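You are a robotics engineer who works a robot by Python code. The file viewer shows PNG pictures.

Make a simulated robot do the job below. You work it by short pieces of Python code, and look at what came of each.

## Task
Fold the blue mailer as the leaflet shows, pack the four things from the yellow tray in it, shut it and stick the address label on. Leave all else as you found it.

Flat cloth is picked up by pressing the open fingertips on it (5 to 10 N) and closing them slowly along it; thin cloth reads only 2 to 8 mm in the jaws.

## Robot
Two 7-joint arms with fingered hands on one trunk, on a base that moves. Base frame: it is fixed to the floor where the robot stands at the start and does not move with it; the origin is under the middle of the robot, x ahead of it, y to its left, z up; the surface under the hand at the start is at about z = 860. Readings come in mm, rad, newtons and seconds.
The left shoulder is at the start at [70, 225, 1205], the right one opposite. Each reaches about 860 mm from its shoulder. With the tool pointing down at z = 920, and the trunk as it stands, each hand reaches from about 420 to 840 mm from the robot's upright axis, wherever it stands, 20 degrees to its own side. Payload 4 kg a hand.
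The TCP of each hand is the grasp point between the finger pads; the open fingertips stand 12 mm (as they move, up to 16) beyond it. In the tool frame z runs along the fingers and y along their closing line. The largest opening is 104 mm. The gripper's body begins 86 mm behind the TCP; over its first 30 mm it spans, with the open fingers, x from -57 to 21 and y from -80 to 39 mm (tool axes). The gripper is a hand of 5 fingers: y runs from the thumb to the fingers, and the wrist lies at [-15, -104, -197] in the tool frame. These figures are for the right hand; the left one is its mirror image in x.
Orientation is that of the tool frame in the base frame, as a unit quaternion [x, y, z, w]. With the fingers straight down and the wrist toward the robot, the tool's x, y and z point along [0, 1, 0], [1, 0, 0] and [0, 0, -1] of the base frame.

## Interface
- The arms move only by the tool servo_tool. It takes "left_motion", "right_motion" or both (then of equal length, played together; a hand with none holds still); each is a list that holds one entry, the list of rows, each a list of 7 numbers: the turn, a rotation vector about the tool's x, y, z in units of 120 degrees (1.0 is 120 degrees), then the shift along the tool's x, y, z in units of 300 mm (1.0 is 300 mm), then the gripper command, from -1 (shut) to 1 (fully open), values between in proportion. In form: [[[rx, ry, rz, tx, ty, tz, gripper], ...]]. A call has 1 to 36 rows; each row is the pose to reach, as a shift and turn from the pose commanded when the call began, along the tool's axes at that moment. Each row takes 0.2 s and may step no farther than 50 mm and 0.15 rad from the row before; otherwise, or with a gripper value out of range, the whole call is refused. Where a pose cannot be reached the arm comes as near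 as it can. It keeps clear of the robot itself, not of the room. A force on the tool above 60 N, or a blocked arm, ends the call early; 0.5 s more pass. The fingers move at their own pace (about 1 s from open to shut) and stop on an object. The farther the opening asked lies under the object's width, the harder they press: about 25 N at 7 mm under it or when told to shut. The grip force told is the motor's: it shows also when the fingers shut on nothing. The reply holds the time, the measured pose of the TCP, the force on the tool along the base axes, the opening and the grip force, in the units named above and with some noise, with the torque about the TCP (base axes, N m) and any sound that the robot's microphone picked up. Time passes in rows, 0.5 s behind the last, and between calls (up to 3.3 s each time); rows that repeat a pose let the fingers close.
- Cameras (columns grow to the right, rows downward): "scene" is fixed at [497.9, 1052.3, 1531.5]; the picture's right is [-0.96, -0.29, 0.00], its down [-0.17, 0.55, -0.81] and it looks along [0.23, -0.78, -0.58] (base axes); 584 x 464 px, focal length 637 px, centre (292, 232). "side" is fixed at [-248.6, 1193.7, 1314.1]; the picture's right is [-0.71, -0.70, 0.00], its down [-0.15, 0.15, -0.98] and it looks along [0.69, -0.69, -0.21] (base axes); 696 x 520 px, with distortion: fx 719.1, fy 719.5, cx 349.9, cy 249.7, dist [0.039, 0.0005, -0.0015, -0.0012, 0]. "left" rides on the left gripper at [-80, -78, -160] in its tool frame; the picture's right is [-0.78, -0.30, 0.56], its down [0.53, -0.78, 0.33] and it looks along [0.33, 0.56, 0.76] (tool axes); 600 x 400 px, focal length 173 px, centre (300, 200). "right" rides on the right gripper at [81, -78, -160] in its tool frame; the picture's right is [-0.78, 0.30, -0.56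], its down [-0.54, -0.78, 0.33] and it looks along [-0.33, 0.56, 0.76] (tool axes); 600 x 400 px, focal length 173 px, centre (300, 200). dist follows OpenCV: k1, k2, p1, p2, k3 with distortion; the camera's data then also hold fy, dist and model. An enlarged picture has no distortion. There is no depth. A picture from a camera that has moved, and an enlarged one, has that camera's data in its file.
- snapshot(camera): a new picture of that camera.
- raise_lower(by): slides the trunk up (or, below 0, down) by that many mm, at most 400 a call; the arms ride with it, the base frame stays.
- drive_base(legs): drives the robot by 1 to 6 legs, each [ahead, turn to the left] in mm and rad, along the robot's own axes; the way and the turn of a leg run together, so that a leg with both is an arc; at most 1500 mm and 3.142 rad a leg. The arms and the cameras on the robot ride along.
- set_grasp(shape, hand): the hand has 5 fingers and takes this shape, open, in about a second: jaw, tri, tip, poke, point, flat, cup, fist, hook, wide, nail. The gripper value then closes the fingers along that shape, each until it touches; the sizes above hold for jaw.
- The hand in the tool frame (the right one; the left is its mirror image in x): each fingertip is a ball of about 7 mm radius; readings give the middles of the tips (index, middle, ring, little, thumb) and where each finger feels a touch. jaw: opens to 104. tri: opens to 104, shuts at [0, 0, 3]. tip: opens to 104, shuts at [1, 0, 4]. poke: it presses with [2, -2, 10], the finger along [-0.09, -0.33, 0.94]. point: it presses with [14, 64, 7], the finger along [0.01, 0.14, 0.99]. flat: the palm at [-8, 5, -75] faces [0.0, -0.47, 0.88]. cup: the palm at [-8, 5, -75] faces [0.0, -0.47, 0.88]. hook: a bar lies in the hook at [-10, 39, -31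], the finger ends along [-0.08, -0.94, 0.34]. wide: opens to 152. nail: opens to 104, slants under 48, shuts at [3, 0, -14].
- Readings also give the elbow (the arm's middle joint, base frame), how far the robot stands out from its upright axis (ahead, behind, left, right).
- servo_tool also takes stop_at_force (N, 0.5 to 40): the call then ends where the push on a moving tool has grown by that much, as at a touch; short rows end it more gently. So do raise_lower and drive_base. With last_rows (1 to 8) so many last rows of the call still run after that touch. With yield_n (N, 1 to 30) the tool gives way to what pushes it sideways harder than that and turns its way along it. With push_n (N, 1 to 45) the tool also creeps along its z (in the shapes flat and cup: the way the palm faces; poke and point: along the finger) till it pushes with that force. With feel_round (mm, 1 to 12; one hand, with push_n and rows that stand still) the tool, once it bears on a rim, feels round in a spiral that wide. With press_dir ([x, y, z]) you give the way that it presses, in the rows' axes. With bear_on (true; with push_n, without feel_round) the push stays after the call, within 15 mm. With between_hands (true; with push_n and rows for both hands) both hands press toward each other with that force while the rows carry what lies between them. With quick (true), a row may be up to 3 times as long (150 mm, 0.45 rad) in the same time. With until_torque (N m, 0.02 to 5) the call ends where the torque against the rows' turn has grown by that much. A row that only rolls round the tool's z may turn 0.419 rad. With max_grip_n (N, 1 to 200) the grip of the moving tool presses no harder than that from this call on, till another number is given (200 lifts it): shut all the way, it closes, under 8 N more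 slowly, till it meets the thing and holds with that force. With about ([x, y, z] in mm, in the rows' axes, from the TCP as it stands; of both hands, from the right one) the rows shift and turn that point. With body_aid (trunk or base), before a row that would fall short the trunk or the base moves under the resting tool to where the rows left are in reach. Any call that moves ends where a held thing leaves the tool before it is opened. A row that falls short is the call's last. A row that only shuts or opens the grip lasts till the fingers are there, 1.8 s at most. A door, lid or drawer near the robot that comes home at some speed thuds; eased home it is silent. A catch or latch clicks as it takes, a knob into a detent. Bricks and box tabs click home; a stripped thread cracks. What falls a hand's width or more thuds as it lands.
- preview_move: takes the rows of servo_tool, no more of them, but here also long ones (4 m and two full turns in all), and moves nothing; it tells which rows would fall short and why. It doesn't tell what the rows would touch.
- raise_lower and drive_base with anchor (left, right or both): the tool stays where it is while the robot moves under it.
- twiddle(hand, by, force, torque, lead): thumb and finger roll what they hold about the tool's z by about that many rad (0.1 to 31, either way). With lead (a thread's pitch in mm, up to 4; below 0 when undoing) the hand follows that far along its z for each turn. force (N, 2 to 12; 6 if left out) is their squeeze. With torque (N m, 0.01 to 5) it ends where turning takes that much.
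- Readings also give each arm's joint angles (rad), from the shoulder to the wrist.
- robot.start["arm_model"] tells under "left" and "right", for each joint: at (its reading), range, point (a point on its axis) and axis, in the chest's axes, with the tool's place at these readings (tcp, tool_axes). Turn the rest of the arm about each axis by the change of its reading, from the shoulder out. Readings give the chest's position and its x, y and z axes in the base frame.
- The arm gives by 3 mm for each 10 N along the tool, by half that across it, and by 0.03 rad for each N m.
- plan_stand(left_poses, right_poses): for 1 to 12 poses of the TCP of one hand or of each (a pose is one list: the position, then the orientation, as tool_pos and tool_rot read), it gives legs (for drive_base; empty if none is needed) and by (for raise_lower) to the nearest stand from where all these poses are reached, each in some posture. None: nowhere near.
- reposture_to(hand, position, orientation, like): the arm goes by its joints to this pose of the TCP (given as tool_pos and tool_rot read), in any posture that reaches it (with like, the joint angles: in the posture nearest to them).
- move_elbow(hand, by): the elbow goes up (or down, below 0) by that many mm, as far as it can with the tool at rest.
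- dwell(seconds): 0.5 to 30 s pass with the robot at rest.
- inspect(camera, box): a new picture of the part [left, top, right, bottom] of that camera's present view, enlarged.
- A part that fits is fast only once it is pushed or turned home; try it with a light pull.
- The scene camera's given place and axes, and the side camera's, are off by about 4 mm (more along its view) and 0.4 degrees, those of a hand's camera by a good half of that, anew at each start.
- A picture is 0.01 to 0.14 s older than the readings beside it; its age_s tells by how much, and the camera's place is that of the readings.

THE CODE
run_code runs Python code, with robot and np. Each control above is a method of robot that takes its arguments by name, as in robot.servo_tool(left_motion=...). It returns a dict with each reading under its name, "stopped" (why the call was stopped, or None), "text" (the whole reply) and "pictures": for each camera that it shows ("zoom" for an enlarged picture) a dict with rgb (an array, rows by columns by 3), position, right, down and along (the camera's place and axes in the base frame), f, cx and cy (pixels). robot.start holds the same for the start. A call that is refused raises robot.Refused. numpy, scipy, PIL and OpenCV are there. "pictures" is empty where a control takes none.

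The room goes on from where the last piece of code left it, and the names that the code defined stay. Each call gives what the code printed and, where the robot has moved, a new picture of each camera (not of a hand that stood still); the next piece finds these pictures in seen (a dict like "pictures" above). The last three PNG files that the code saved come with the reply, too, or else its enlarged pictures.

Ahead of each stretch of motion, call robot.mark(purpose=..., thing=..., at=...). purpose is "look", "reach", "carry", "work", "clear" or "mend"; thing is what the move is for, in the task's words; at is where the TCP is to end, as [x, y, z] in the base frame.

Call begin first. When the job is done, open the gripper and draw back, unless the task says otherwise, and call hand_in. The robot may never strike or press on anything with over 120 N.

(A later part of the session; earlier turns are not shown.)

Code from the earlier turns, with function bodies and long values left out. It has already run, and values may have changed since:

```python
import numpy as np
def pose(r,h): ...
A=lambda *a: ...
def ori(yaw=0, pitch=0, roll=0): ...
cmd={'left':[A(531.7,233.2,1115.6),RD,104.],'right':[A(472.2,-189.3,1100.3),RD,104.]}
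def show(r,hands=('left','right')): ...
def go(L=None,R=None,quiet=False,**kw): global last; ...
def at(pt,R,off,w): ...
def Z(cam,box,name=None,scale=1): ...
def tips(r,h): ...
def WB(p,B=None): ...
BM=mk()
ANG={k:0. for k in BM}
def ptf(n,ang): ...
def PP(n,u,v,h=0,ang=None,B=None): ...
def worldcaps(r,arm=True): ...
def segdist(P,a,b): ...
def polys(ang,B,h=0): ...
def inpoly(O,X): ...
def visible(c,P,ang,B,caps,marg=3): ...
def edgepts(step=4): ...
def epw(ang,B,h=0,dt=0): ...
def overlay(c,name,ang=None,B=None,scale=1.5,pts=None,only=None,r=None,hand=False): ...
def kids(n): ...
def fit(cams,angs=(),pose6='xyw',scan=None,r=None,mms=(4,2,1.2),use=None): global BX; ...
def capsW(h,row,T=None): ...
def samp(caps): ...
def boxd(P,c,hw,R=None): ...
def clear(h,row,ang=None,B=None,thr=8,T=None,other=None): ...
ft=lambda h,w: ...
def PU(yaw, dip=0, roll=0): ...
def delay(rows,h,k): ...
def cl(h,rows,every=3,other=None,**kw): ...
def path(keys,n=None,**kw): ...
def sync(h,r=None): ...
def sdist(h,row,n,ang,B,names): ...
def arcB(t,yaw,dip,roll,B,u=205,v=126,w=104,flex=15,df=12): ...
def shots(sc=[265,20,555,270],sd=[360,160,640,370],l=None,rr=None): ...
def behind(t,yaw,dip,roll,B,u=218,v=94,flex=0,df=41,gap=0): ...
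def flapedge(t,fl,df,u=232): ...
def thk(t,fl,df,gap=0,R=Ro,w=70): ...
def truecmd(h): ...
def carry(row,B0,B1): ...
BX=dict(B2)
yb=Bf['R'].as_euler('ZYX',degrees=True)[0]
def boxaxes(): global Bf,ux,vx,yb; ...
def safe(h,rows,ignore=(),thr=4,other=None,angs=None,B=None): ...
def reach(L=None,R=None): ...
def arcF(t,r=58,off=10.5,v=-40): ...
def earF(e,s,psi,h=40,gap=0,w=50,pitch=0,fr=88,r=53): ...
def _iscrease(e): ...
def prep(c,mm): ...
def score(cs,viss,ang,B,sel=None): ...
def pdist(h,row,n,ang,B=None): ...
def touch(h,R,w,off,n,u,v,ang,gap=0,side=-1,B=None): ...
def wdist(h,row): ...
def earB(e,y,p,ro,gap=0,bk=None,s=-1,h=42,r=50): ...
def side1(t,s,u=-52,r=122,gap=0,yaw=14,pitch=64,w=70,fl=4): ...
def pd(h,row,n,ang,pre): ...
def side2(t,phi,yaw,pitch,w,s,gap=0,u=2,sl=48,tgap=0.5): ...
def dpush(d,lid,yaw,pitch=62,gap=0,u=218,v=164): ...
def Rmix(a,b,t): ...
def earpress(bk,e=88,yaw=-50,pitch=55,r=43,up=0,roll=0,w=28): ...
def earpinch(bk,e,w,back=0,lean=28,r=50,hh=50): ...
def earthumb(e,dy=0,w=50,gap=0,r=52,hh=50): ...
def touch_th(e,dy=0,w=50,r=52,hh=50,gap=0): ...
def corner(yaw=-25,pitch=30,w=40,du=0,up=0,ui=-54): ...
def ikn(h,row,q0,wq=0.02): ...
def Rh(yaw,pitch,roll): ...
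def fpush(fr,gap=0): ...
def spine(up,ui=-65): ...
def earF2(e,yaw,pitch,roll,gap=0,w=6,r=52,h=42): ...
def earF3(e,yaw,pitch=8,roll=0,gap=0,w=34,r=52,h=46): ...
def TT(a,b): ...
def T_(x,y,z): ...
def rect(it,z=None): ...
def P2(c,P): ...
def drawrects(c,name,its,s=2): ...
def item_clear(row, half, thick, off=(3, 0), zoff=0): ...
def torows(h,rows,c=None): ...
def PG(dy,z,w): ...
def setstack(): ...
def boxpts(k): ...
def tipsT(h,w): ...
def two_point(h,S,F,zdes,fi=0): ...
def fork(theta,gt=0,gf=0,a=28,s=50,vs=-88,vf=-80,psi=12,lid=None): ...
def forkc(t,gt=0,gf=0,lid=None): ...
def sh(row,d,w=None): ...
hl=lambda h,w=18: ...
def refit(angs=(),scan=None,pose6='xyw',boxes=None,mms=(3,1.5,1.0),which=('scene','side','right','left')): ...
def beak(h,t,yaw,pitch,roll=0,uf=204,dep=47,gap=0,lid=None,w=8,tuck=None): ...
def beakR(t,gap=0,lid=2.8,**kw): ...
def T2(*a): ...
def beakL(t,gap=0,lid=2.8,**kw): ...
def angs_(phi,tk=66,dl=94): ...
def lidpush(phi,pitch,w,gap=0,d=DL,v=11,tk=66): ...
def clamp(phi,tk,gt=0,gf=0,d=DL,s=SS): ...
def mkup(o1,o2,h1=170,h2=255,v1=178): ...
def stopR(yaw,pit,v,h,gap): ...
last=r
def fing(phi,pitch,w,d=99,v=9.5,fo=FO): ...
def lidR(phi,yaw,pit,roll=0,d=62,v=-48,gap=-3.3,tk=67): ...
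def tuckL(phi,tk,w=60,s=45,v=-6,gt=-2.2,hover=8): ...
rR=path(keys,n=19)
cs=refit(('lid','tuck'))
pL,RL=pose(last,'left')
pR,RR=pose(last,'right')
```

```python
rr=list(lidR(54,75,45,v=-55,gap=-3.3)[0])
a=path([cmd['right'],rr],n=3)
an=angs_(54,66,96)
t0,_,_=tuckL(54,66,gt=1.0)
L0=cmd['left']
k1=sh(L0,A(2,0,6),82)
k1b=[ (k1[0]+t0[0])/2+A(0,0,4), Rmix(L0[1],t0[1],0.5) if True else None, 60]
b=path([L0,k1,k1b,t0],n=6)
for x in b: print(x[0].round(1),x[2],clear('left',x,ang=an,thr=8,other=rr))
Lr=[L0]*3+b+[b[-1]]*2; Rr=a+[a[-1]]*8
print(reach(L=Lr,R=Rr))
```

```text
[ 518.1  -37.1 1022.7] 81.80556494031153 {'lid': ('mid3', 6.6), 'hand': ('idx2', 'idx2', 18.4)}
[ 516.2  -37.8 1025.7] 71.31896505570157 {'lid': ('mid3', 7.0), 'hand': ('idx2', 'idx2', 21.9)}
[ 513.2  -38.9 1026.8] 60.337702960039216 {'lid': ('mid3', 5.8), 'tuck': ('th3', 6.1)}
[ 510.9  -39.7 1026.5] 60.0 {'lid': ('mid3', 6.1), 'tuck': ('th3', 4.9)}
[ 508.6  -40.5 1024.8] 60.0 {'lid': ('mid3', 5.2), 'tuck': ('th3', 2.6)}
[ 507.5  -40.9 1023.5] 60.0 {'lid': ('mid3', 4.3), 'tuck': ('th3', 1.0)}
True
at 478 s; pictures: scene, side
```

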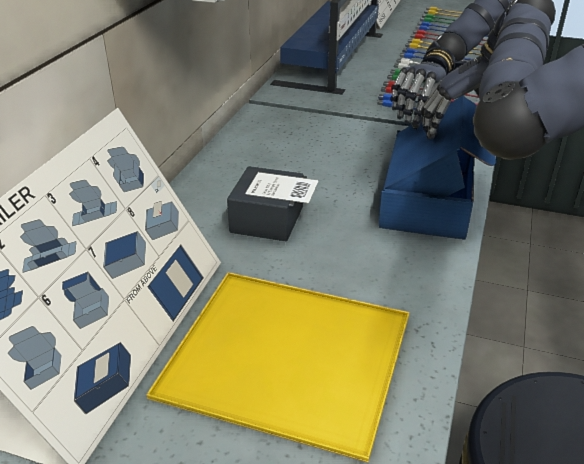

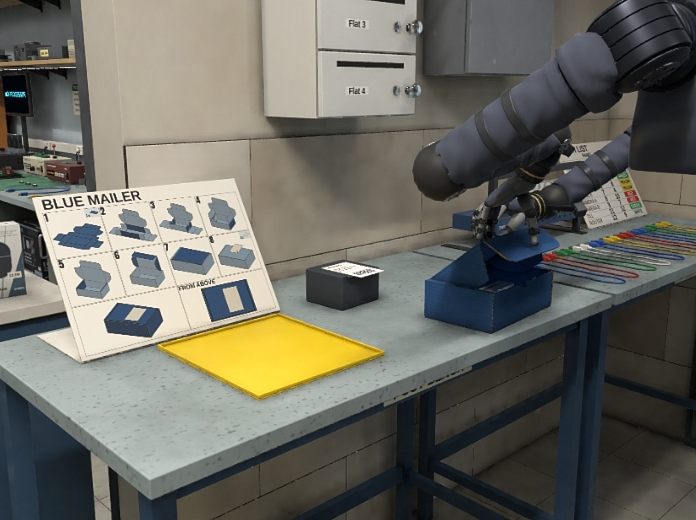

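```python
sync('left'); cmd['left'][2]=82
L0=cmd['left']
b=path([L0,sh(L0,A(2,0,6),82),k1b,t0],n=6)
Lr=[list(L0)]*3+b+[b[-1]]; Rr=a+[a[-1]]*7
robot.mark(purpose='reach',thing='tuck flap of the blue mailer',at=[float(x) for x in t0[0]])
r=go(L=Lr,R=Rr)
cs=refit(('lid','tuck'))
overlay(cs[1],'b.png',scale=2); overlay(cs[2],'c.png',scale=1.5)
pL,RL=pose(last,'left'); pR,RR=pose(last,'right')
print('L',clear('left',[pL,RL,60],thr=15)); print('R',clear('right',[pR,RR,8],thr=15))
```

```text
t 481.3 stopped: None
  left p [ 506.7  -41.1 1023.4] dp [-0.78 -0.19 -0.14] dR [ 0.2  0.  -0.1] F [0.5, -0.2, -0.3] T [0.02, 0.03, 0.01] w 60.8 gf 0.1 q [ 0.96  0.19 -1.65  2.07  0.18 -1.89  1.73]
  right p [594.3 -78.6 993.8] dp [0.97 1.49 0.29] dR [ 0.2 -0.1  0.2] F [0.6, -0.4, 2.8] T [-0.02, -0.02, -0.01] w 6.6 gf 0.0 q [ 1.04  0.84 -1.81  1.5   0.29  0.69  0.69]
   | right_touch: [-, -, -, -, [4.4, -19.5, 6.3]]
   | left joints allow a turn about the tool's z of: [1.745, -0.175]
   | right joints allow a turn about the tool's z of: [2.618, -4.189]
box [556.67 -32.67 862.5 ] [2.59 0.   0.  ] {'front': np.float64(92.7), 'back': np.float64(89.5), 'lid': np.float64(54.5), 'tuck': np.float64(65.7), 'feL': np.float64(89.4), 'beL': np.float64(92.8), 'dustL': 96, 'outL': 90, 'spL': 88, 'inL': 92, 'feR': 91, 'beR': 91, 'dustR': 89, 'outR': 90, 'spR': 86, 'inR': 94}
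L {'lid': ('idx3', 4.9), 'tuck': ('th3', 1.8)}
R {'lid': ('th2', -1.8), 'dustR': ('th1', 7.9)}
at 481 s; pictures: scene, right, left, side, b.png, c.png
```

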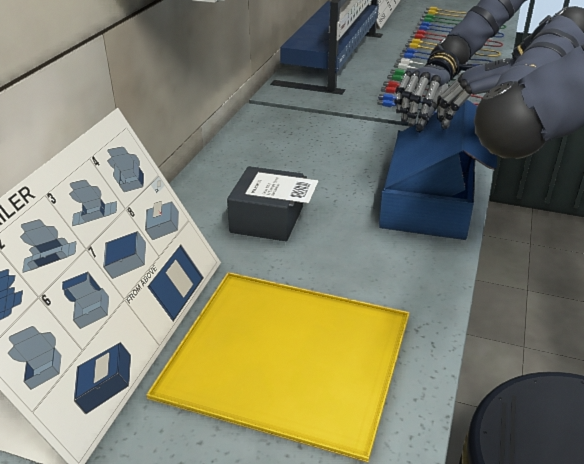

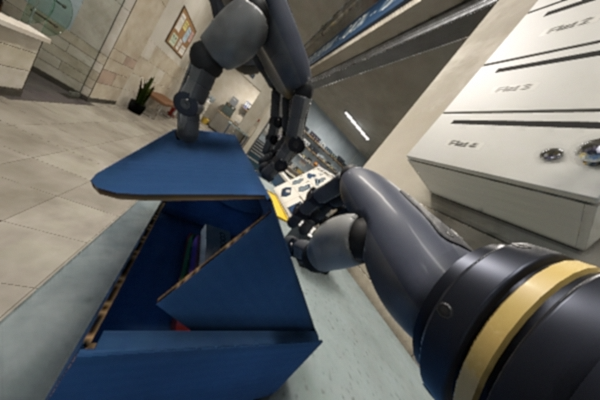

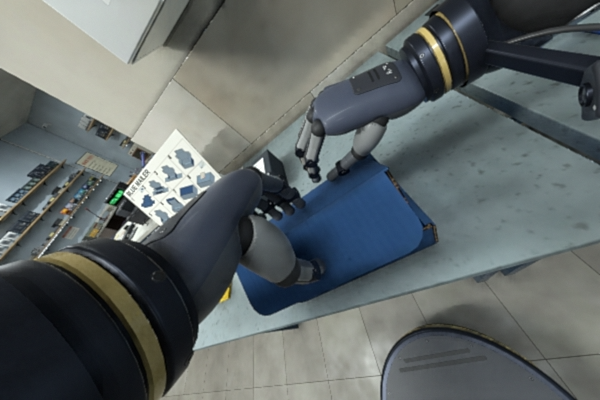

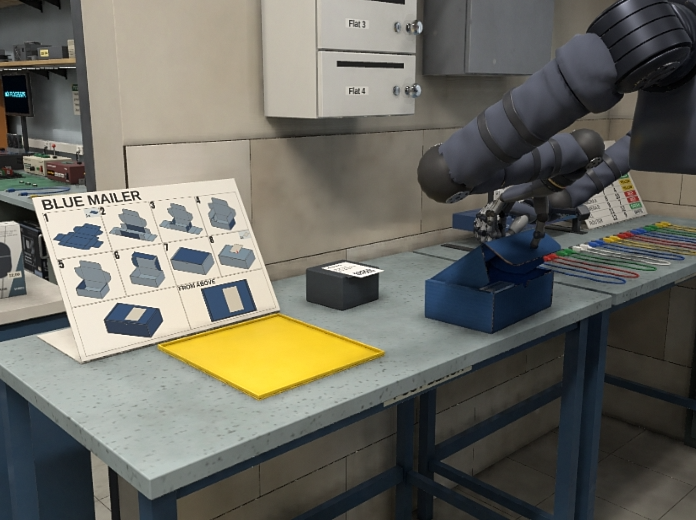

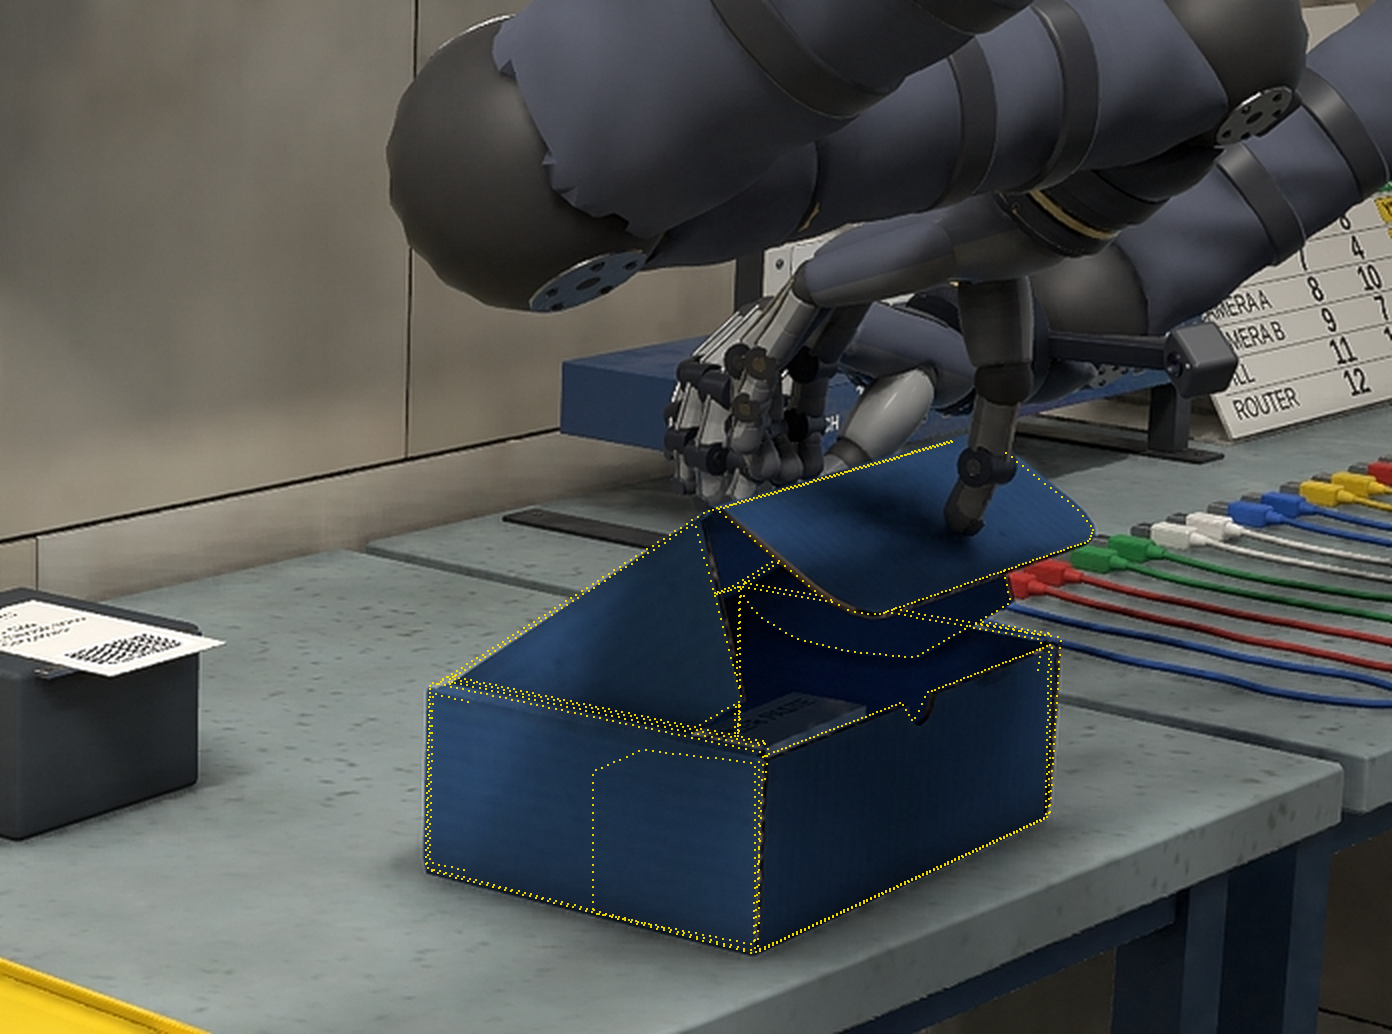

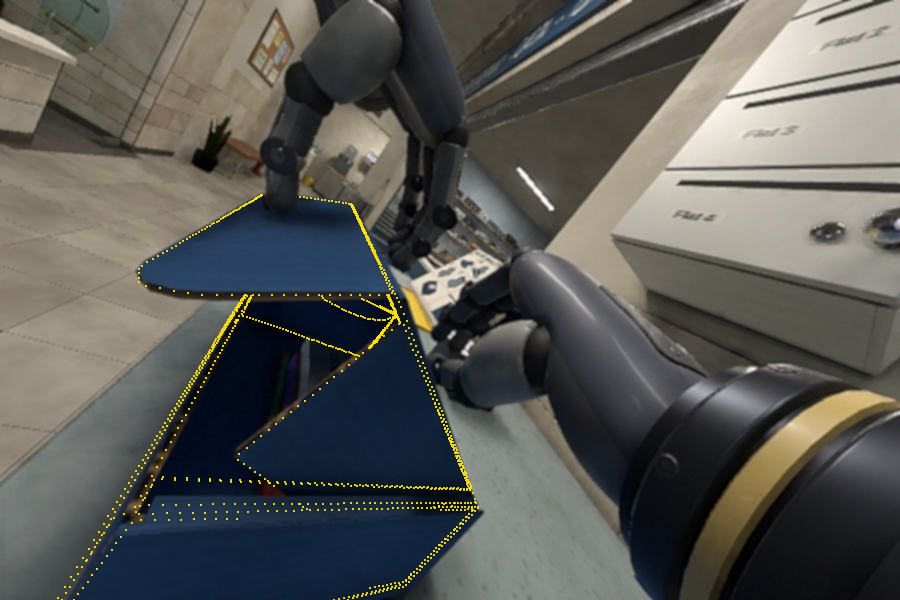

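```python
seq=[(54.5,66),(54.6,73),(54.8,81),(55,89),(55.3,96),(55.6,102),(56,107)]
Lr=[tuckL(p_,t_)[0] for p_,t_ in seq]; ans=[angs_(p_,t_,96) for p_,t_ in seq]
rr1=list(lidR(56,75,45,v=-55,gap=-3.8)[0])
Rr=path([cmd['right'],rr1],n=len(Lr))
safe('left',Lr,ignore=('tuck',),other=Rr,angs=ans)
if reach(L=Lr,R=Rr):
    robot.mark(purpose='work',thing='tuck flap of the blue mailer',at=[float(x) for x in Lr[-1][0]])
    r=go(L=Lr+[Lr[-1]],R=Rr+[Rr[-1]])
    ANG.update(lid=56,tuck=100)
    cs=refit(('lid','tuck'),scan=None)
    overlay(cs[1],'b.png',scale=2); overlay(cs[2],'c.png',scale=1.5)
    pL,RL=pose(last,'left'); pR,RR=pose(last,'right')
    print('L',clear('left',[pL,RL,60],thr=15)); print('R',clear('right',[pR,RR,8],thr=15))
```

```text
t 483.4 stopped: None
  left p [522.8 -41.2 999.4] dp [-2.15 -1.09  0.61] dR [ 0.1  0.2 -0.2] F [-4.3, 0.9, 0.9] T [-0.01, 0.09, -0.02] w 63.5 gf 0.1 q [ 0.95  0.17 -1.83  2.   -0.07 -1.87  1.82]
  right p [591.9 -80.3 991.5] dp [ 0.66 -0.35  0.23] dR [ 0.2 -0.2  0. ] F [2.7, -0.9, 1.1] T [0.0, -0.02, 0.0] w 6.2 gf 0.0 q [ 1.04  0.85 -1.81  1.5   0.29  0.69  0.69]
   | left_touch: [-, -, -, -, [1.1, -34.8, 7.7]]
   | right_touch: [-, -, -, -, [2.4, -16.2, 12.5]]
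   | left joints allow a turn about the tool's z of: [2.094, -0.175]
   | right joints allow a turn about the tool's z of: [2.618, -4.189]
box [560.84 -32.54 862.5 ] [1.1 0.  0. ] {'front': np.float64(92.7), 'back': np.float64(89.5), 'lid': np.float64(59.1), 'tuck': np.float64(96.2), 'feL': np.float64(89.4), 'beL': np.float64(92.8), 'dustL': 96, 'outL': 90, 'spL': 88, 'inL': 92, 'feR': 91, 'beR': 91, 'dustR': 89, 'outR': 90, 'spR': 86, 'inR': 94}
L {'lid': ('mid3', 6.8), 'tuck': ('th3', -3.5)}
R {'lid': ('th3', -0.9), 'dustR': ('th1', 10.3)}
at 483 s; pictures: scene, right, left, side, b.png, c.png
```

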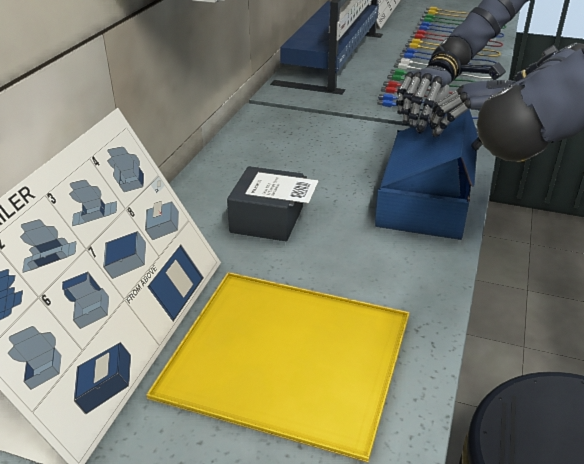

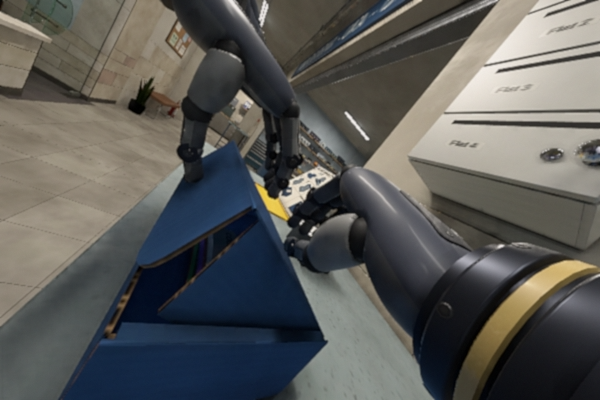

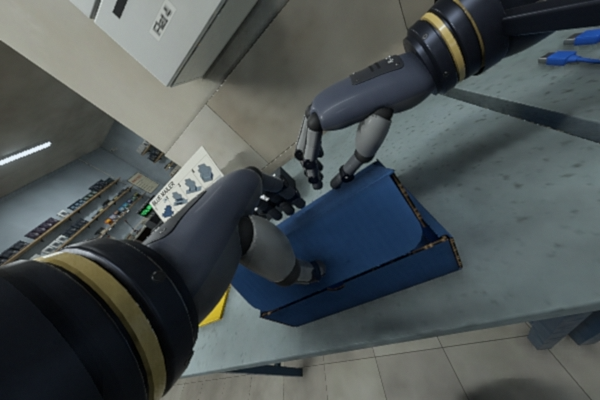

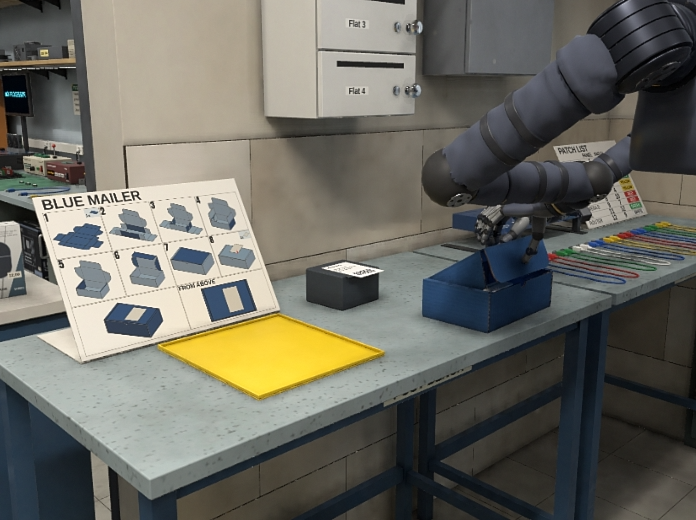

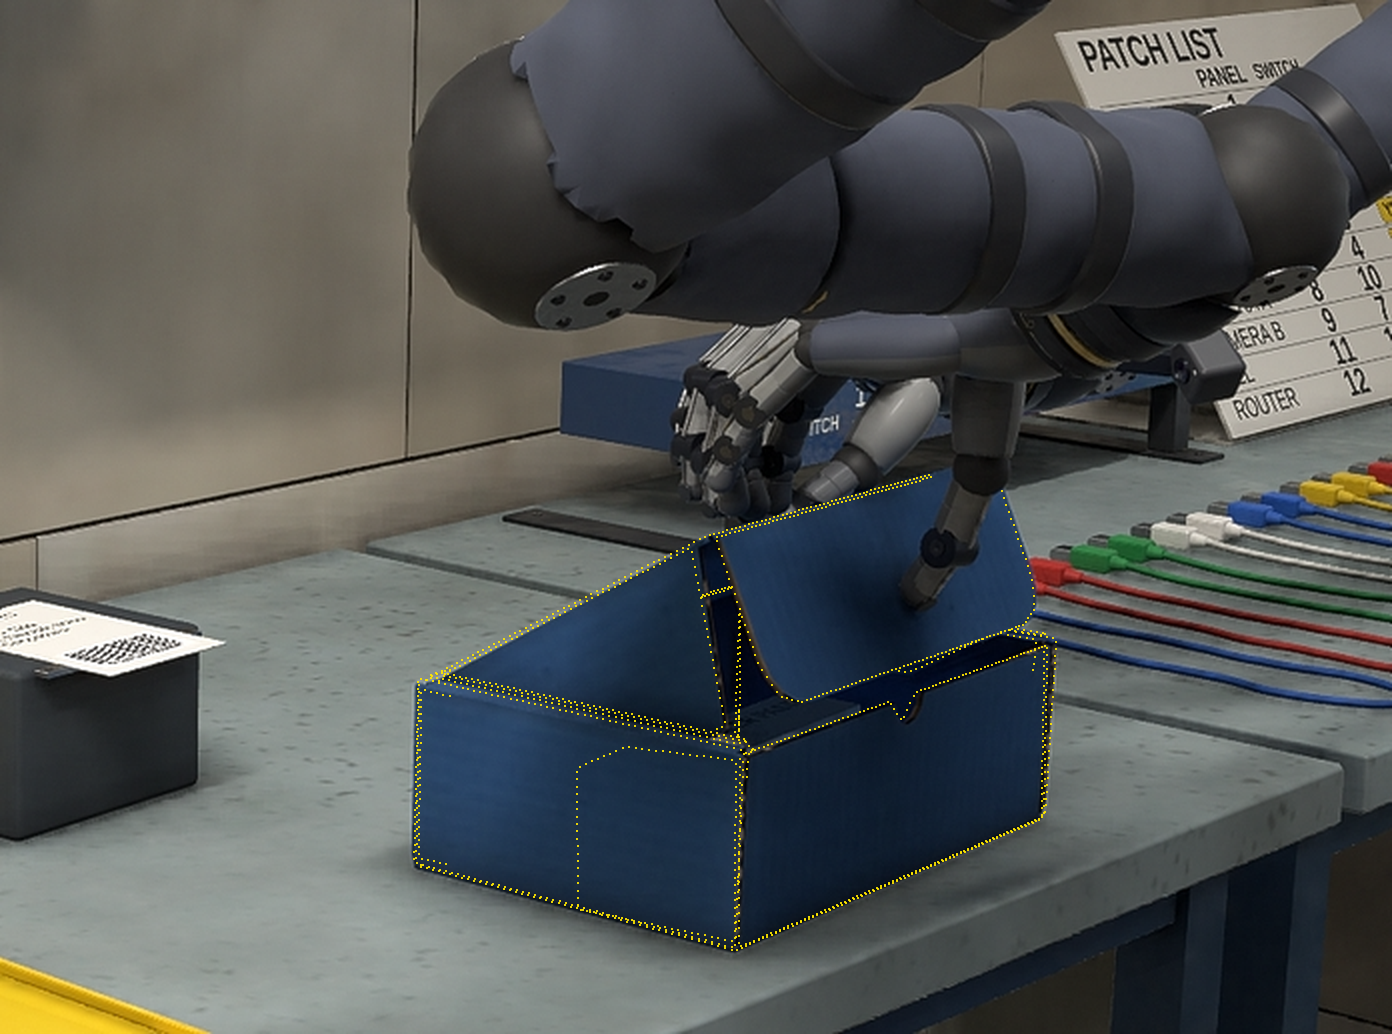

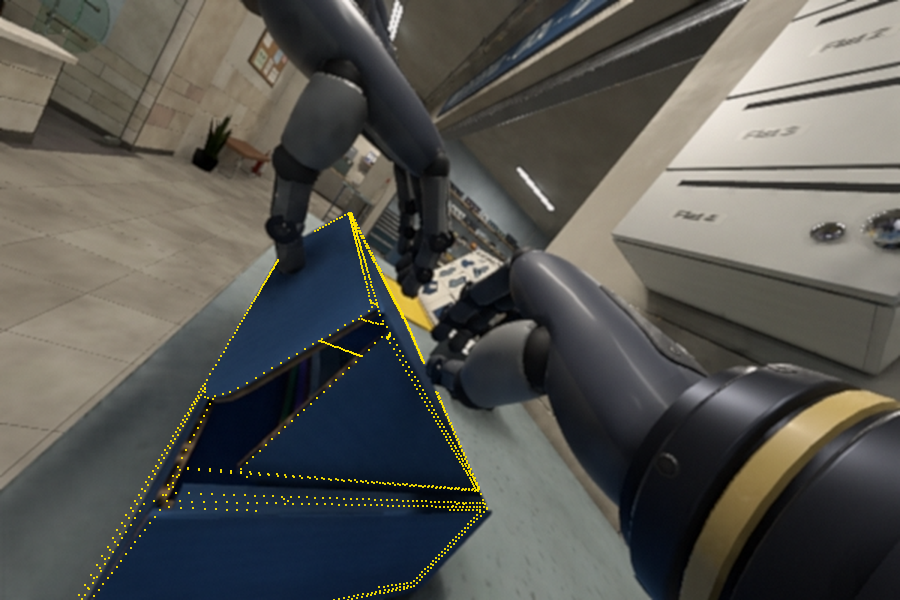

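```python
def inpanel(P,n,an=None):
    R_,t_=ptf(n,an or ANG); return (WB(P)-t_)@R_
print('thumbL',inpanel(tips(last,'left')[4],'tuck').round(1),'midL',inpanel(tips(last,'left')[1],'lid').round(1))
print('thumbR',inpanel(tips(last,'right')[4],'lid').round(1),'idxR',inpanel(tips(last,'right')[0],'lid').round(1))
print('tip',WB(PP('tuck',373,0,-3)).round(1),WB(PP('tuck',373,0,0)).round(1), 'wall', [WB(PP('front',u_,30,h_)).round(1) for u_,h_ in [(min(np.array(BM['front'][3])[:,0]),0),(min(np.array(BM['front'][3])[:,0]),-3)]])
print(cmd['left'][0],cmd['right'][0],yb)
for phi,tk in [(59.1,96.2),(59,107),(60,107),(61,107),(62,107),(63,107),(64,106),(65,105),(68,102)]:
    row,an,best=tuckL(phi,tk)
    print(phi,tk,best[0],row[0].round(1),(row[0]+row[1].apply(tipsT('left',60)[4])).round(1),WB(PP('tuck',373,0,-3,an)).round(1),lidR(phi,75,45,v=-55)[0][0].round(1))
print('cmd thumb',(cmd['left'][0]+cmd['left'][1].apply(tipsT('left',60)[4])).round(1),'real',tips(last,'left')[4].round(1))
print(BM['tuck'][3]); print(BM['dustL'][3]); print(BM['lid'][3])
```

```text
thumbL [343.4  -7.8  -7.7] midL [258.4   3.5 -17.5]
thumbR [216.3 -55.3 -10.4] idxR [227.  -36.7 -21.8]
tip [-82.1   0.   92.5] [-79.4   0.   91.2] wall [array([-73.5,  30. ,  75.9]), array([-76.4,  30. ,  76.1])]
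[524.95 -40.11 998.79] [591.24 -79.95 991.27] 1.0955654913418524
59.1 96.2 23.25 [518.4 -39.4 997.2] [484.5 -40.  980. ] [-82.1   0.   92.5] [592.1 -80.8 988.8]
59 107 23.0 [526.  -39.2 993. ] [492.  -39.9 975.9] [-69.8   0.   87.8] [592.1 -80.8 988.9]
60 107 24.0 [525.1 -39.2 991. ] [491.3 -39.9 973.3] [-70.   -0.   85.2] [591.5 -80.8 988. ]
61 107 25.0 [524.2 -39.2 989. ] [490.8 -39.9 970.7] [-70.1  -0.   82.6] [590.8 -80.8 987.1]
62 107 26.0 [523.3 -39.3 987. ] [490.3 -39.9 968.2] [-70.2  -0.   80. ] [590.2 -80.8 986.3]
63 107 27.0 [522.5 -39.3 985. ] [489.8 -39.9 965.6] [-70.2   0.   77.5] [589.6 -80.8 985.4]
64 106 28.0 [521.  -39.3 983.2] [488.6 -39.9 963.3] [-71.4  -0.   75.2] [588.9 -80.8 984.5]
65 105 29.25 [519.4 -39.3 981.6] [487.5 -39.9 960.9] [-72.5  -0.   72.8] [588.4 -80.8 983.5]
68 102 32.25 [515.1 -39.4 976.1] [484.3 -40.  953.8] [-75.7   0.   65.7] [586.7 -80.9 980.7]
cmd thumb [490.1 -41.7 983.5] real [487.2 -41.8 983.7]
[(303, -105), (355, -105), (368, -99), (373, -87), (373, 87), (368, 99), (355, 105), (303, 105)]
[(156, 110), (159, 126), (170, 143), (192, 161), (219, 177), (273, 177), (297, 110)]
[(154, -110), (303, -110), (303, 110), (154, 110)]
at 483 s; pictures: none, as the robot has not moved
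```

```python
T4=tipsT('left',60)[4]
def thumbrow(P,pit,yaw=None): return list(at(P,ori(2.3 if yaw is None else yaw,pit),T4,60))
S0=cmd['left'][0]+cmd['left'][1].apply(T4)
print(cmd['left'][1].as_quat(), ori(2.59,20).as_quat())
l1=thumbrow(S0+A(9.5,0.3,-2.0),23); r1=sh(cmd['right'],A(-3.5,0,-0.5))
Lr=path([cmd['left'],l1],n=4); Rr=path([cmd['right'],r1],n=4)
safe('left',Lr,ignore=('tuck',),other=Rr,angs=angs_(59,107,96))
if reach(L=Lr,R=Rr):
    robot.mark(purpose='work',thing='tuck flap of the blue mailer',at=[float(x) for x in Lr[-1][0]])
    r=go(L=Lr+[Lr[-1]],R=Rr+[Rr[-1]])
    ANG.update(lid=60,tuck=104)
    cs=refit(('lid','tuck'),scan=None)
    overlay(cs[1],'b.png',scale=2); overlay(cs[2],'c.png',scale=1.5)
    print('thumbL',inpanel(tips(last,'left')[4],'tuck').round(1),'thumbR',inpanel(tips(last,'right')[4],'lid').round(1),'tip',WB(PP('tuck',373,0,-3)).round(1))
```

```text
[0.68 0.71 0.13 0.12] [0.68 0.71 0.13 0.12]
t 484.8 stopped: None
  left p [528.9 -39.8 997.7] dp [-4.71  0.22 -0.89] dR [ 0.   0.1 -0.3] F [-5.0, 1.3, 0.7] T [0.01, 0.09, -0.05] w 60.6 gf 0.1 q [ 0.97  0.17 -1.87  1.98 -0.12 -1.86  1.85]
  right p [590.4 -80.8 990.5] dp [ 2.66 -0.85 -0.27] dR [ 0.1 -0.4 -0.1] F [4.3, -1.5, 3.5] T [-0.05, -0.08, 0.02] w 7.3 gf 0.0 q [ 1.03  0.85 -1.8   1.51  0.29  0.69  0.68]
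   | left_touch: [-, -, -, -, [0.3, -34.7, 5.4]]
   | right_touch: [-, -, -, -, [1.6, -19.0, 5.7]]
   | left joints allow a turn about the tool's z of: [2.094, -0.698]
   | right joints allow a turn about the tool's z of: [2.618, -4.189]
box [562.82 -33.96 862.5 ] [1.22 0.   0.  ] {'front': np.float64(92.7), 'back': np.float64(89.5), 'lid': np.float64(63.5), 'tuck': np.float64(101.1), 'feL': np.float64(89.4), 'beL': np.float64(92.8), 'dustL': 96, 'outL': 90, 'spL': 88, 'inL': 92, 'feR': 91, 'beR': 91, 'dustR': 89, 'outR': 90, 'spR': 86, 'inR': 94}
thumbL [333.3  -5.5  -5.3] thumbR [219.3 -54.4 -14.2] tip [-77.1  -0.   78.2]
at 485 s; pictures: scene, left, side, b.png, c.png
```

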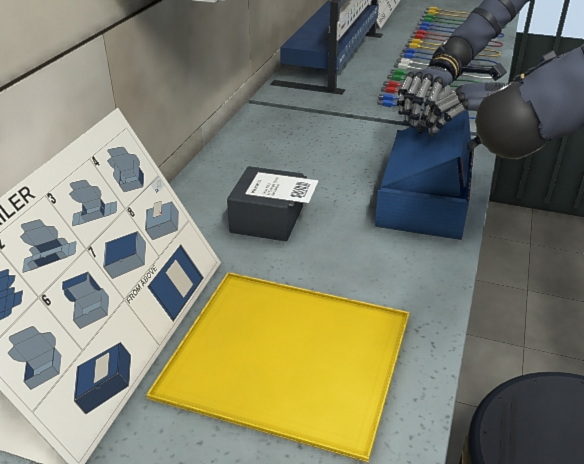

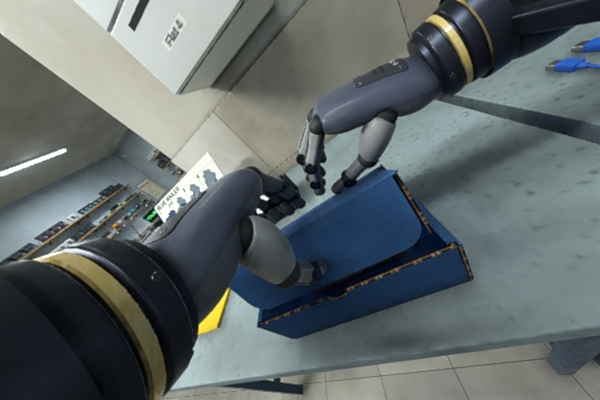

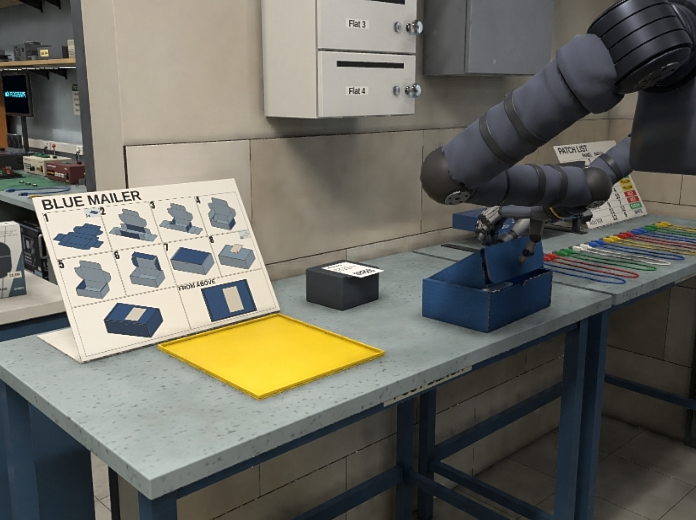

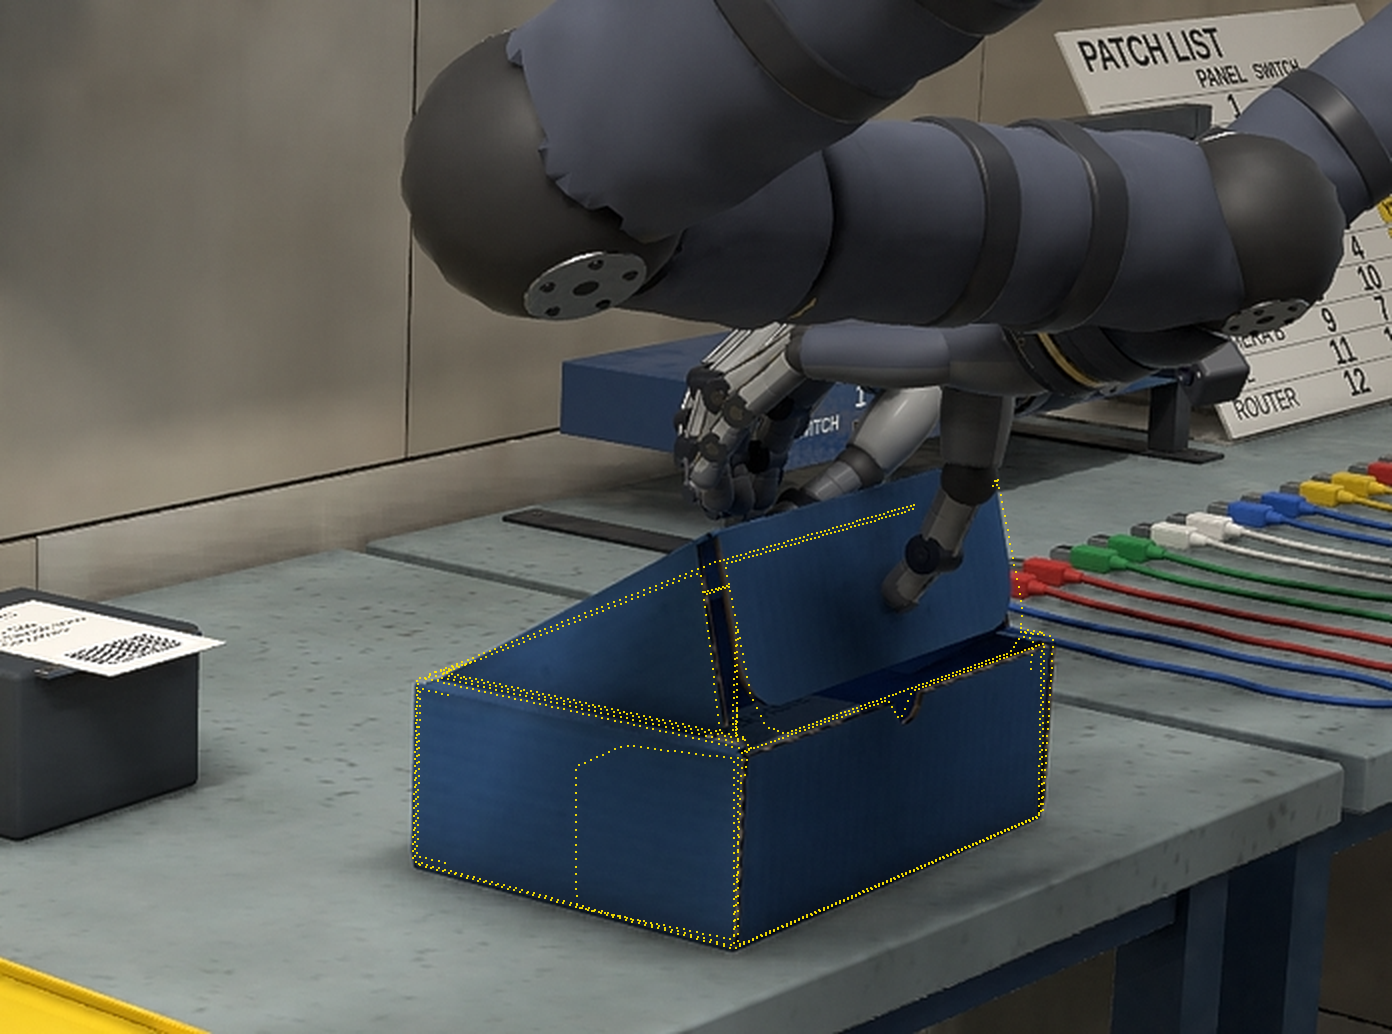

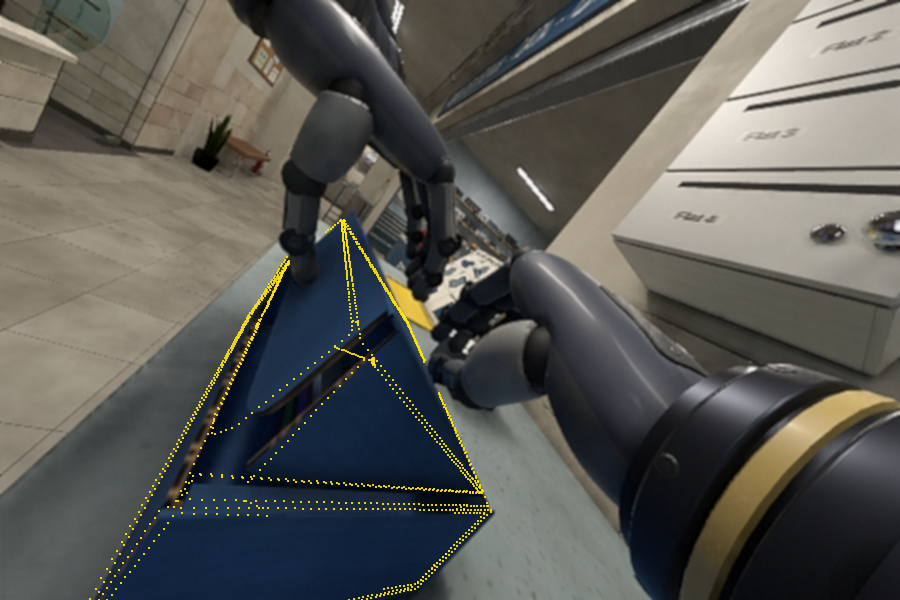

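```python
ANG.update(lid=58.5,tuck=109); BX['p']=A(561.5,-32.6,862.5)
cs=refit(('lid','tuck'),scan=None,mms=(2,1.5,1.0))
overlay(cs[1],'b.png',scale=2); overlay(cs[2],'c.png',scale=1.5); overlay(cs[3],'a.png',scale=1.5)
print('thumbL',inpanel(tips(last,'left')[4],'tuck').round(1),'thumbR',inpanel(tips(last,'right')[4],'lid').round(1),'tip',WB(PP('tuck',373,0,-3)).round(1))
```

```text
box [562.26 -33.23 862.5 ] [1.16 0.   0.  ] {'front': np.float64(92.7), 'back': np.float64(89.5), 'lid': np.float64(58.8), 'tuck': np.float64(106.4), 'feL': np.float64(89.4), 'beL': np.float64(92.8), 'dustL': 96, 'outL': 90, 'spL': 88, 'inL': 92, 'feR': 91, 'beR': 91, 'dustR': 89, 'outR': 90, 'spR': 86, 'inR': 94}
thumbL [345.   -6.3  -8. ] thumbR [219.8 -55.1  -9.1] tip [-70.5  -0.   88.6]
at 485 s; pictures: b.png, c.png, a.png
```

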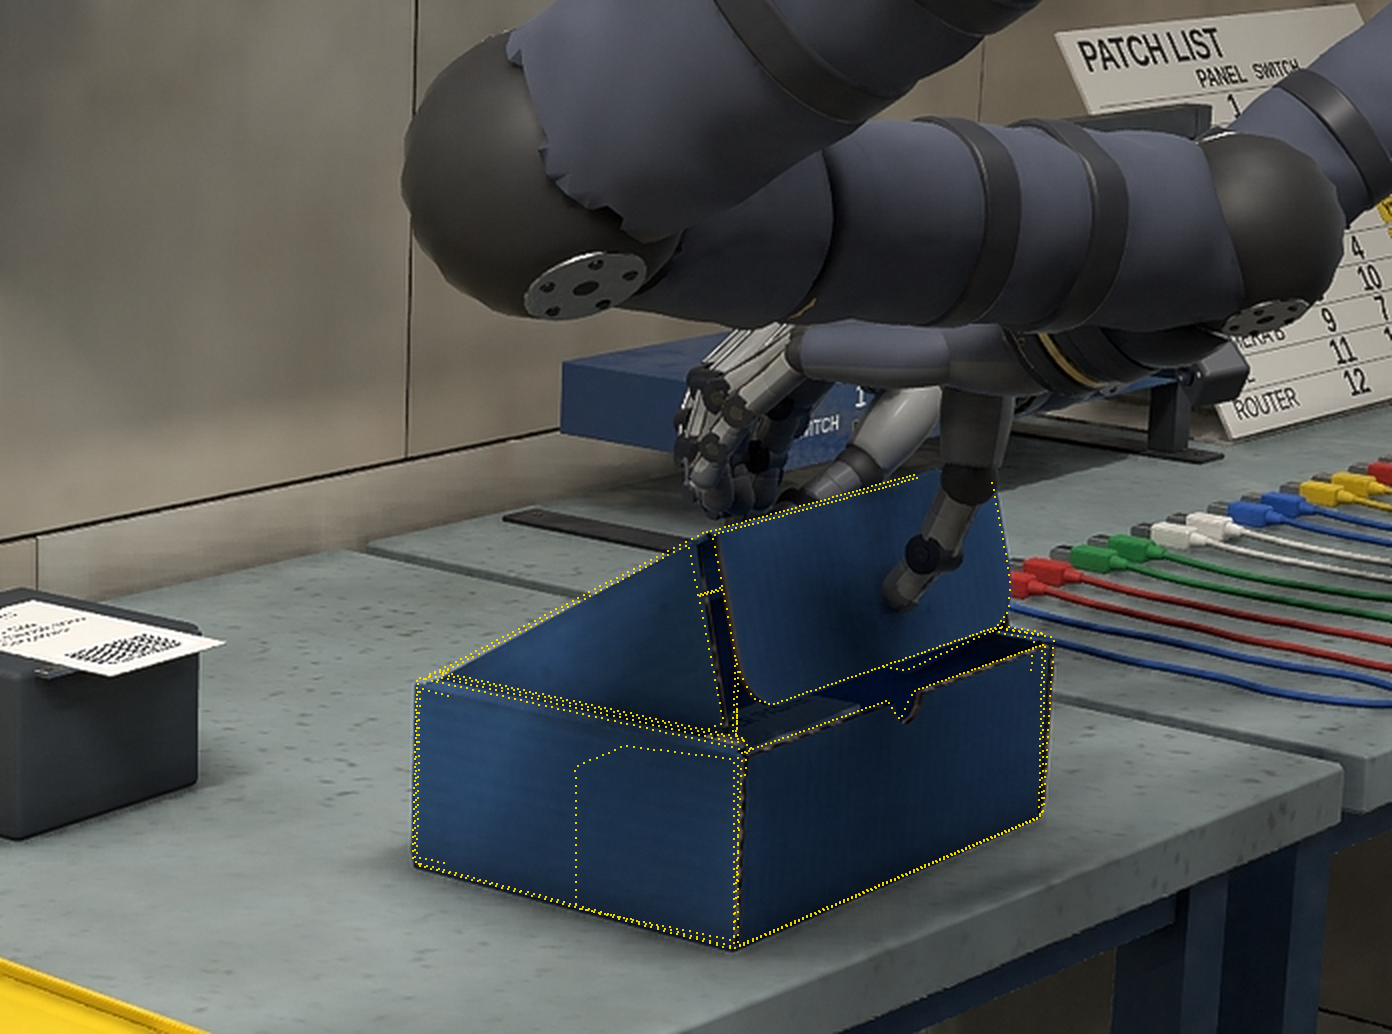

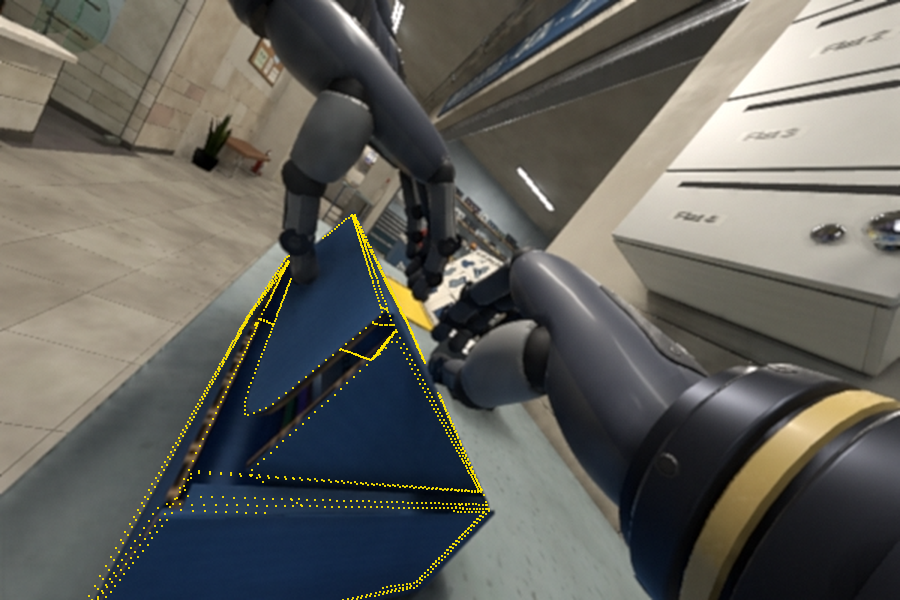

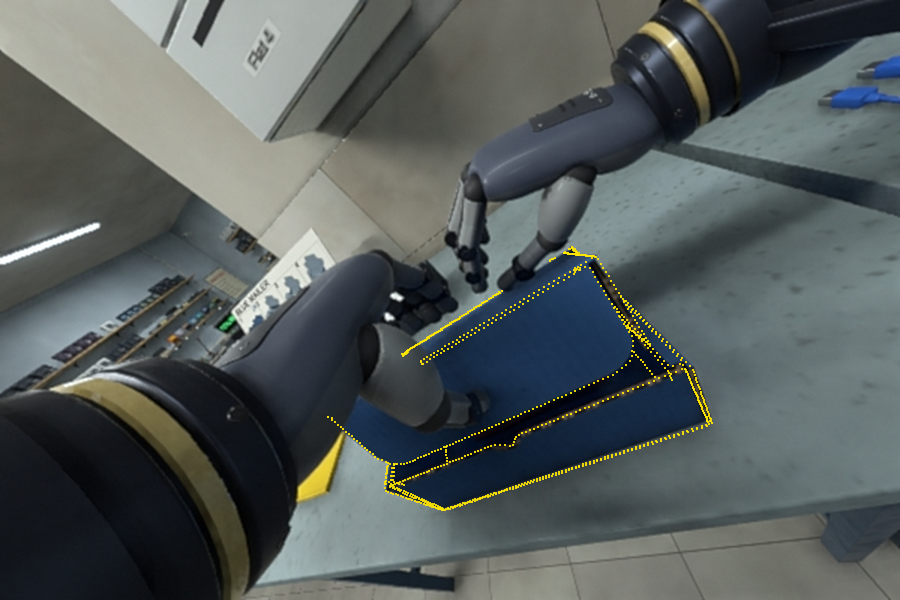

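```python
q0=inpanel(tips(last,'left')[4],'tuck'); qr=inpanel(tips(last,'right')[4],'lid')
S0=cmd['left'][0]+cmd['left'][1].apply(T4); P0=PP('tuck',*q0); Pr0=PP('lid',*qr)
seq=[(59.8,107.5),(61.3,108.3),(63,108.5),(64.7,108),(66.3,106.5),(67.5,105)]
Lr=[];Rr=[];ans=[]
for p_,t_ in seq:
    an=angs_(p_,t_,94); ans.append(an)
    Lr.append(thumbrow(S0+PP('tuck',*q0,an)-P0,23+(p_-58.8)*0.75))
    Rr.append(sh(cmd['right'],PP('lid',*qr,an)-Pr0))
    print(p_,t_,Lr[-1][0].round(1),Rr[-1][0].round(1),WB(PP('tuck',373,0,-3,an)).round(1),clear('right',Rr[-1],ang=an,thr=3),clear('left',Lr[-1],ang=an,thr=6,other=Rr[-1]))
print(reach(L=Lr,R=Rr))
```

```text
59.8 107.5 [533.4 -40.  996. ] [587.  -80.  989.8] [-69.4  -0.   85.6] {'lid': ('th3', -4.8)} {'tuck': ('th3', -7.3), 'hand': ('idx3', 'idx2', 12.5)}
61.3 108.3 [532.7 -40.1 992.6] [585.9 -80.  988.5] [-68.6  -0.   81.5] {'lid': ('th3', -4.8)} {'tuck': ('th3', -7.4), 'hand': ('idx3', 'idx2', 12.4)}
63 108.5 [531.5 -40.1 989. ] [584.8 -80.  986.9] [-68.4  -0.   77.1] {'lid': ('th3', -4.7)} {'tuck': ('th3', -7.5), 'hand': ('idx2', 'idx2', 12.4)}
64.7 108 [530.  -40.1 985.5] [583.6 -80.  985.2] [-69.    0.   72.9] {'lid': ('th3', -4.7)} {'tuck': ('th3', -7.6), 'hand': ('idx2', 'idx2', 12.5)}
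66.3 106.5 [527.9 -40.2 982.4] [582.6 -80.1 983.7] [-70.6   0.   69.1] {'lid': ('th3', -4.6)} {'tuck': ('th3', -7.6), 'hand': ('idx2', 'idx2', 13.1)}
67.5 105 [526.1 -40.2 980.1] [581.9 -80.1 982.5] [-72.2   0.   66.3] {'lid': ('th3', -4.5)} {'tuck': ('th3', -7.6), 'hand': ('idx2', 'idx2', 13.7)}
True
at 485 s; pictures: scene, side
```

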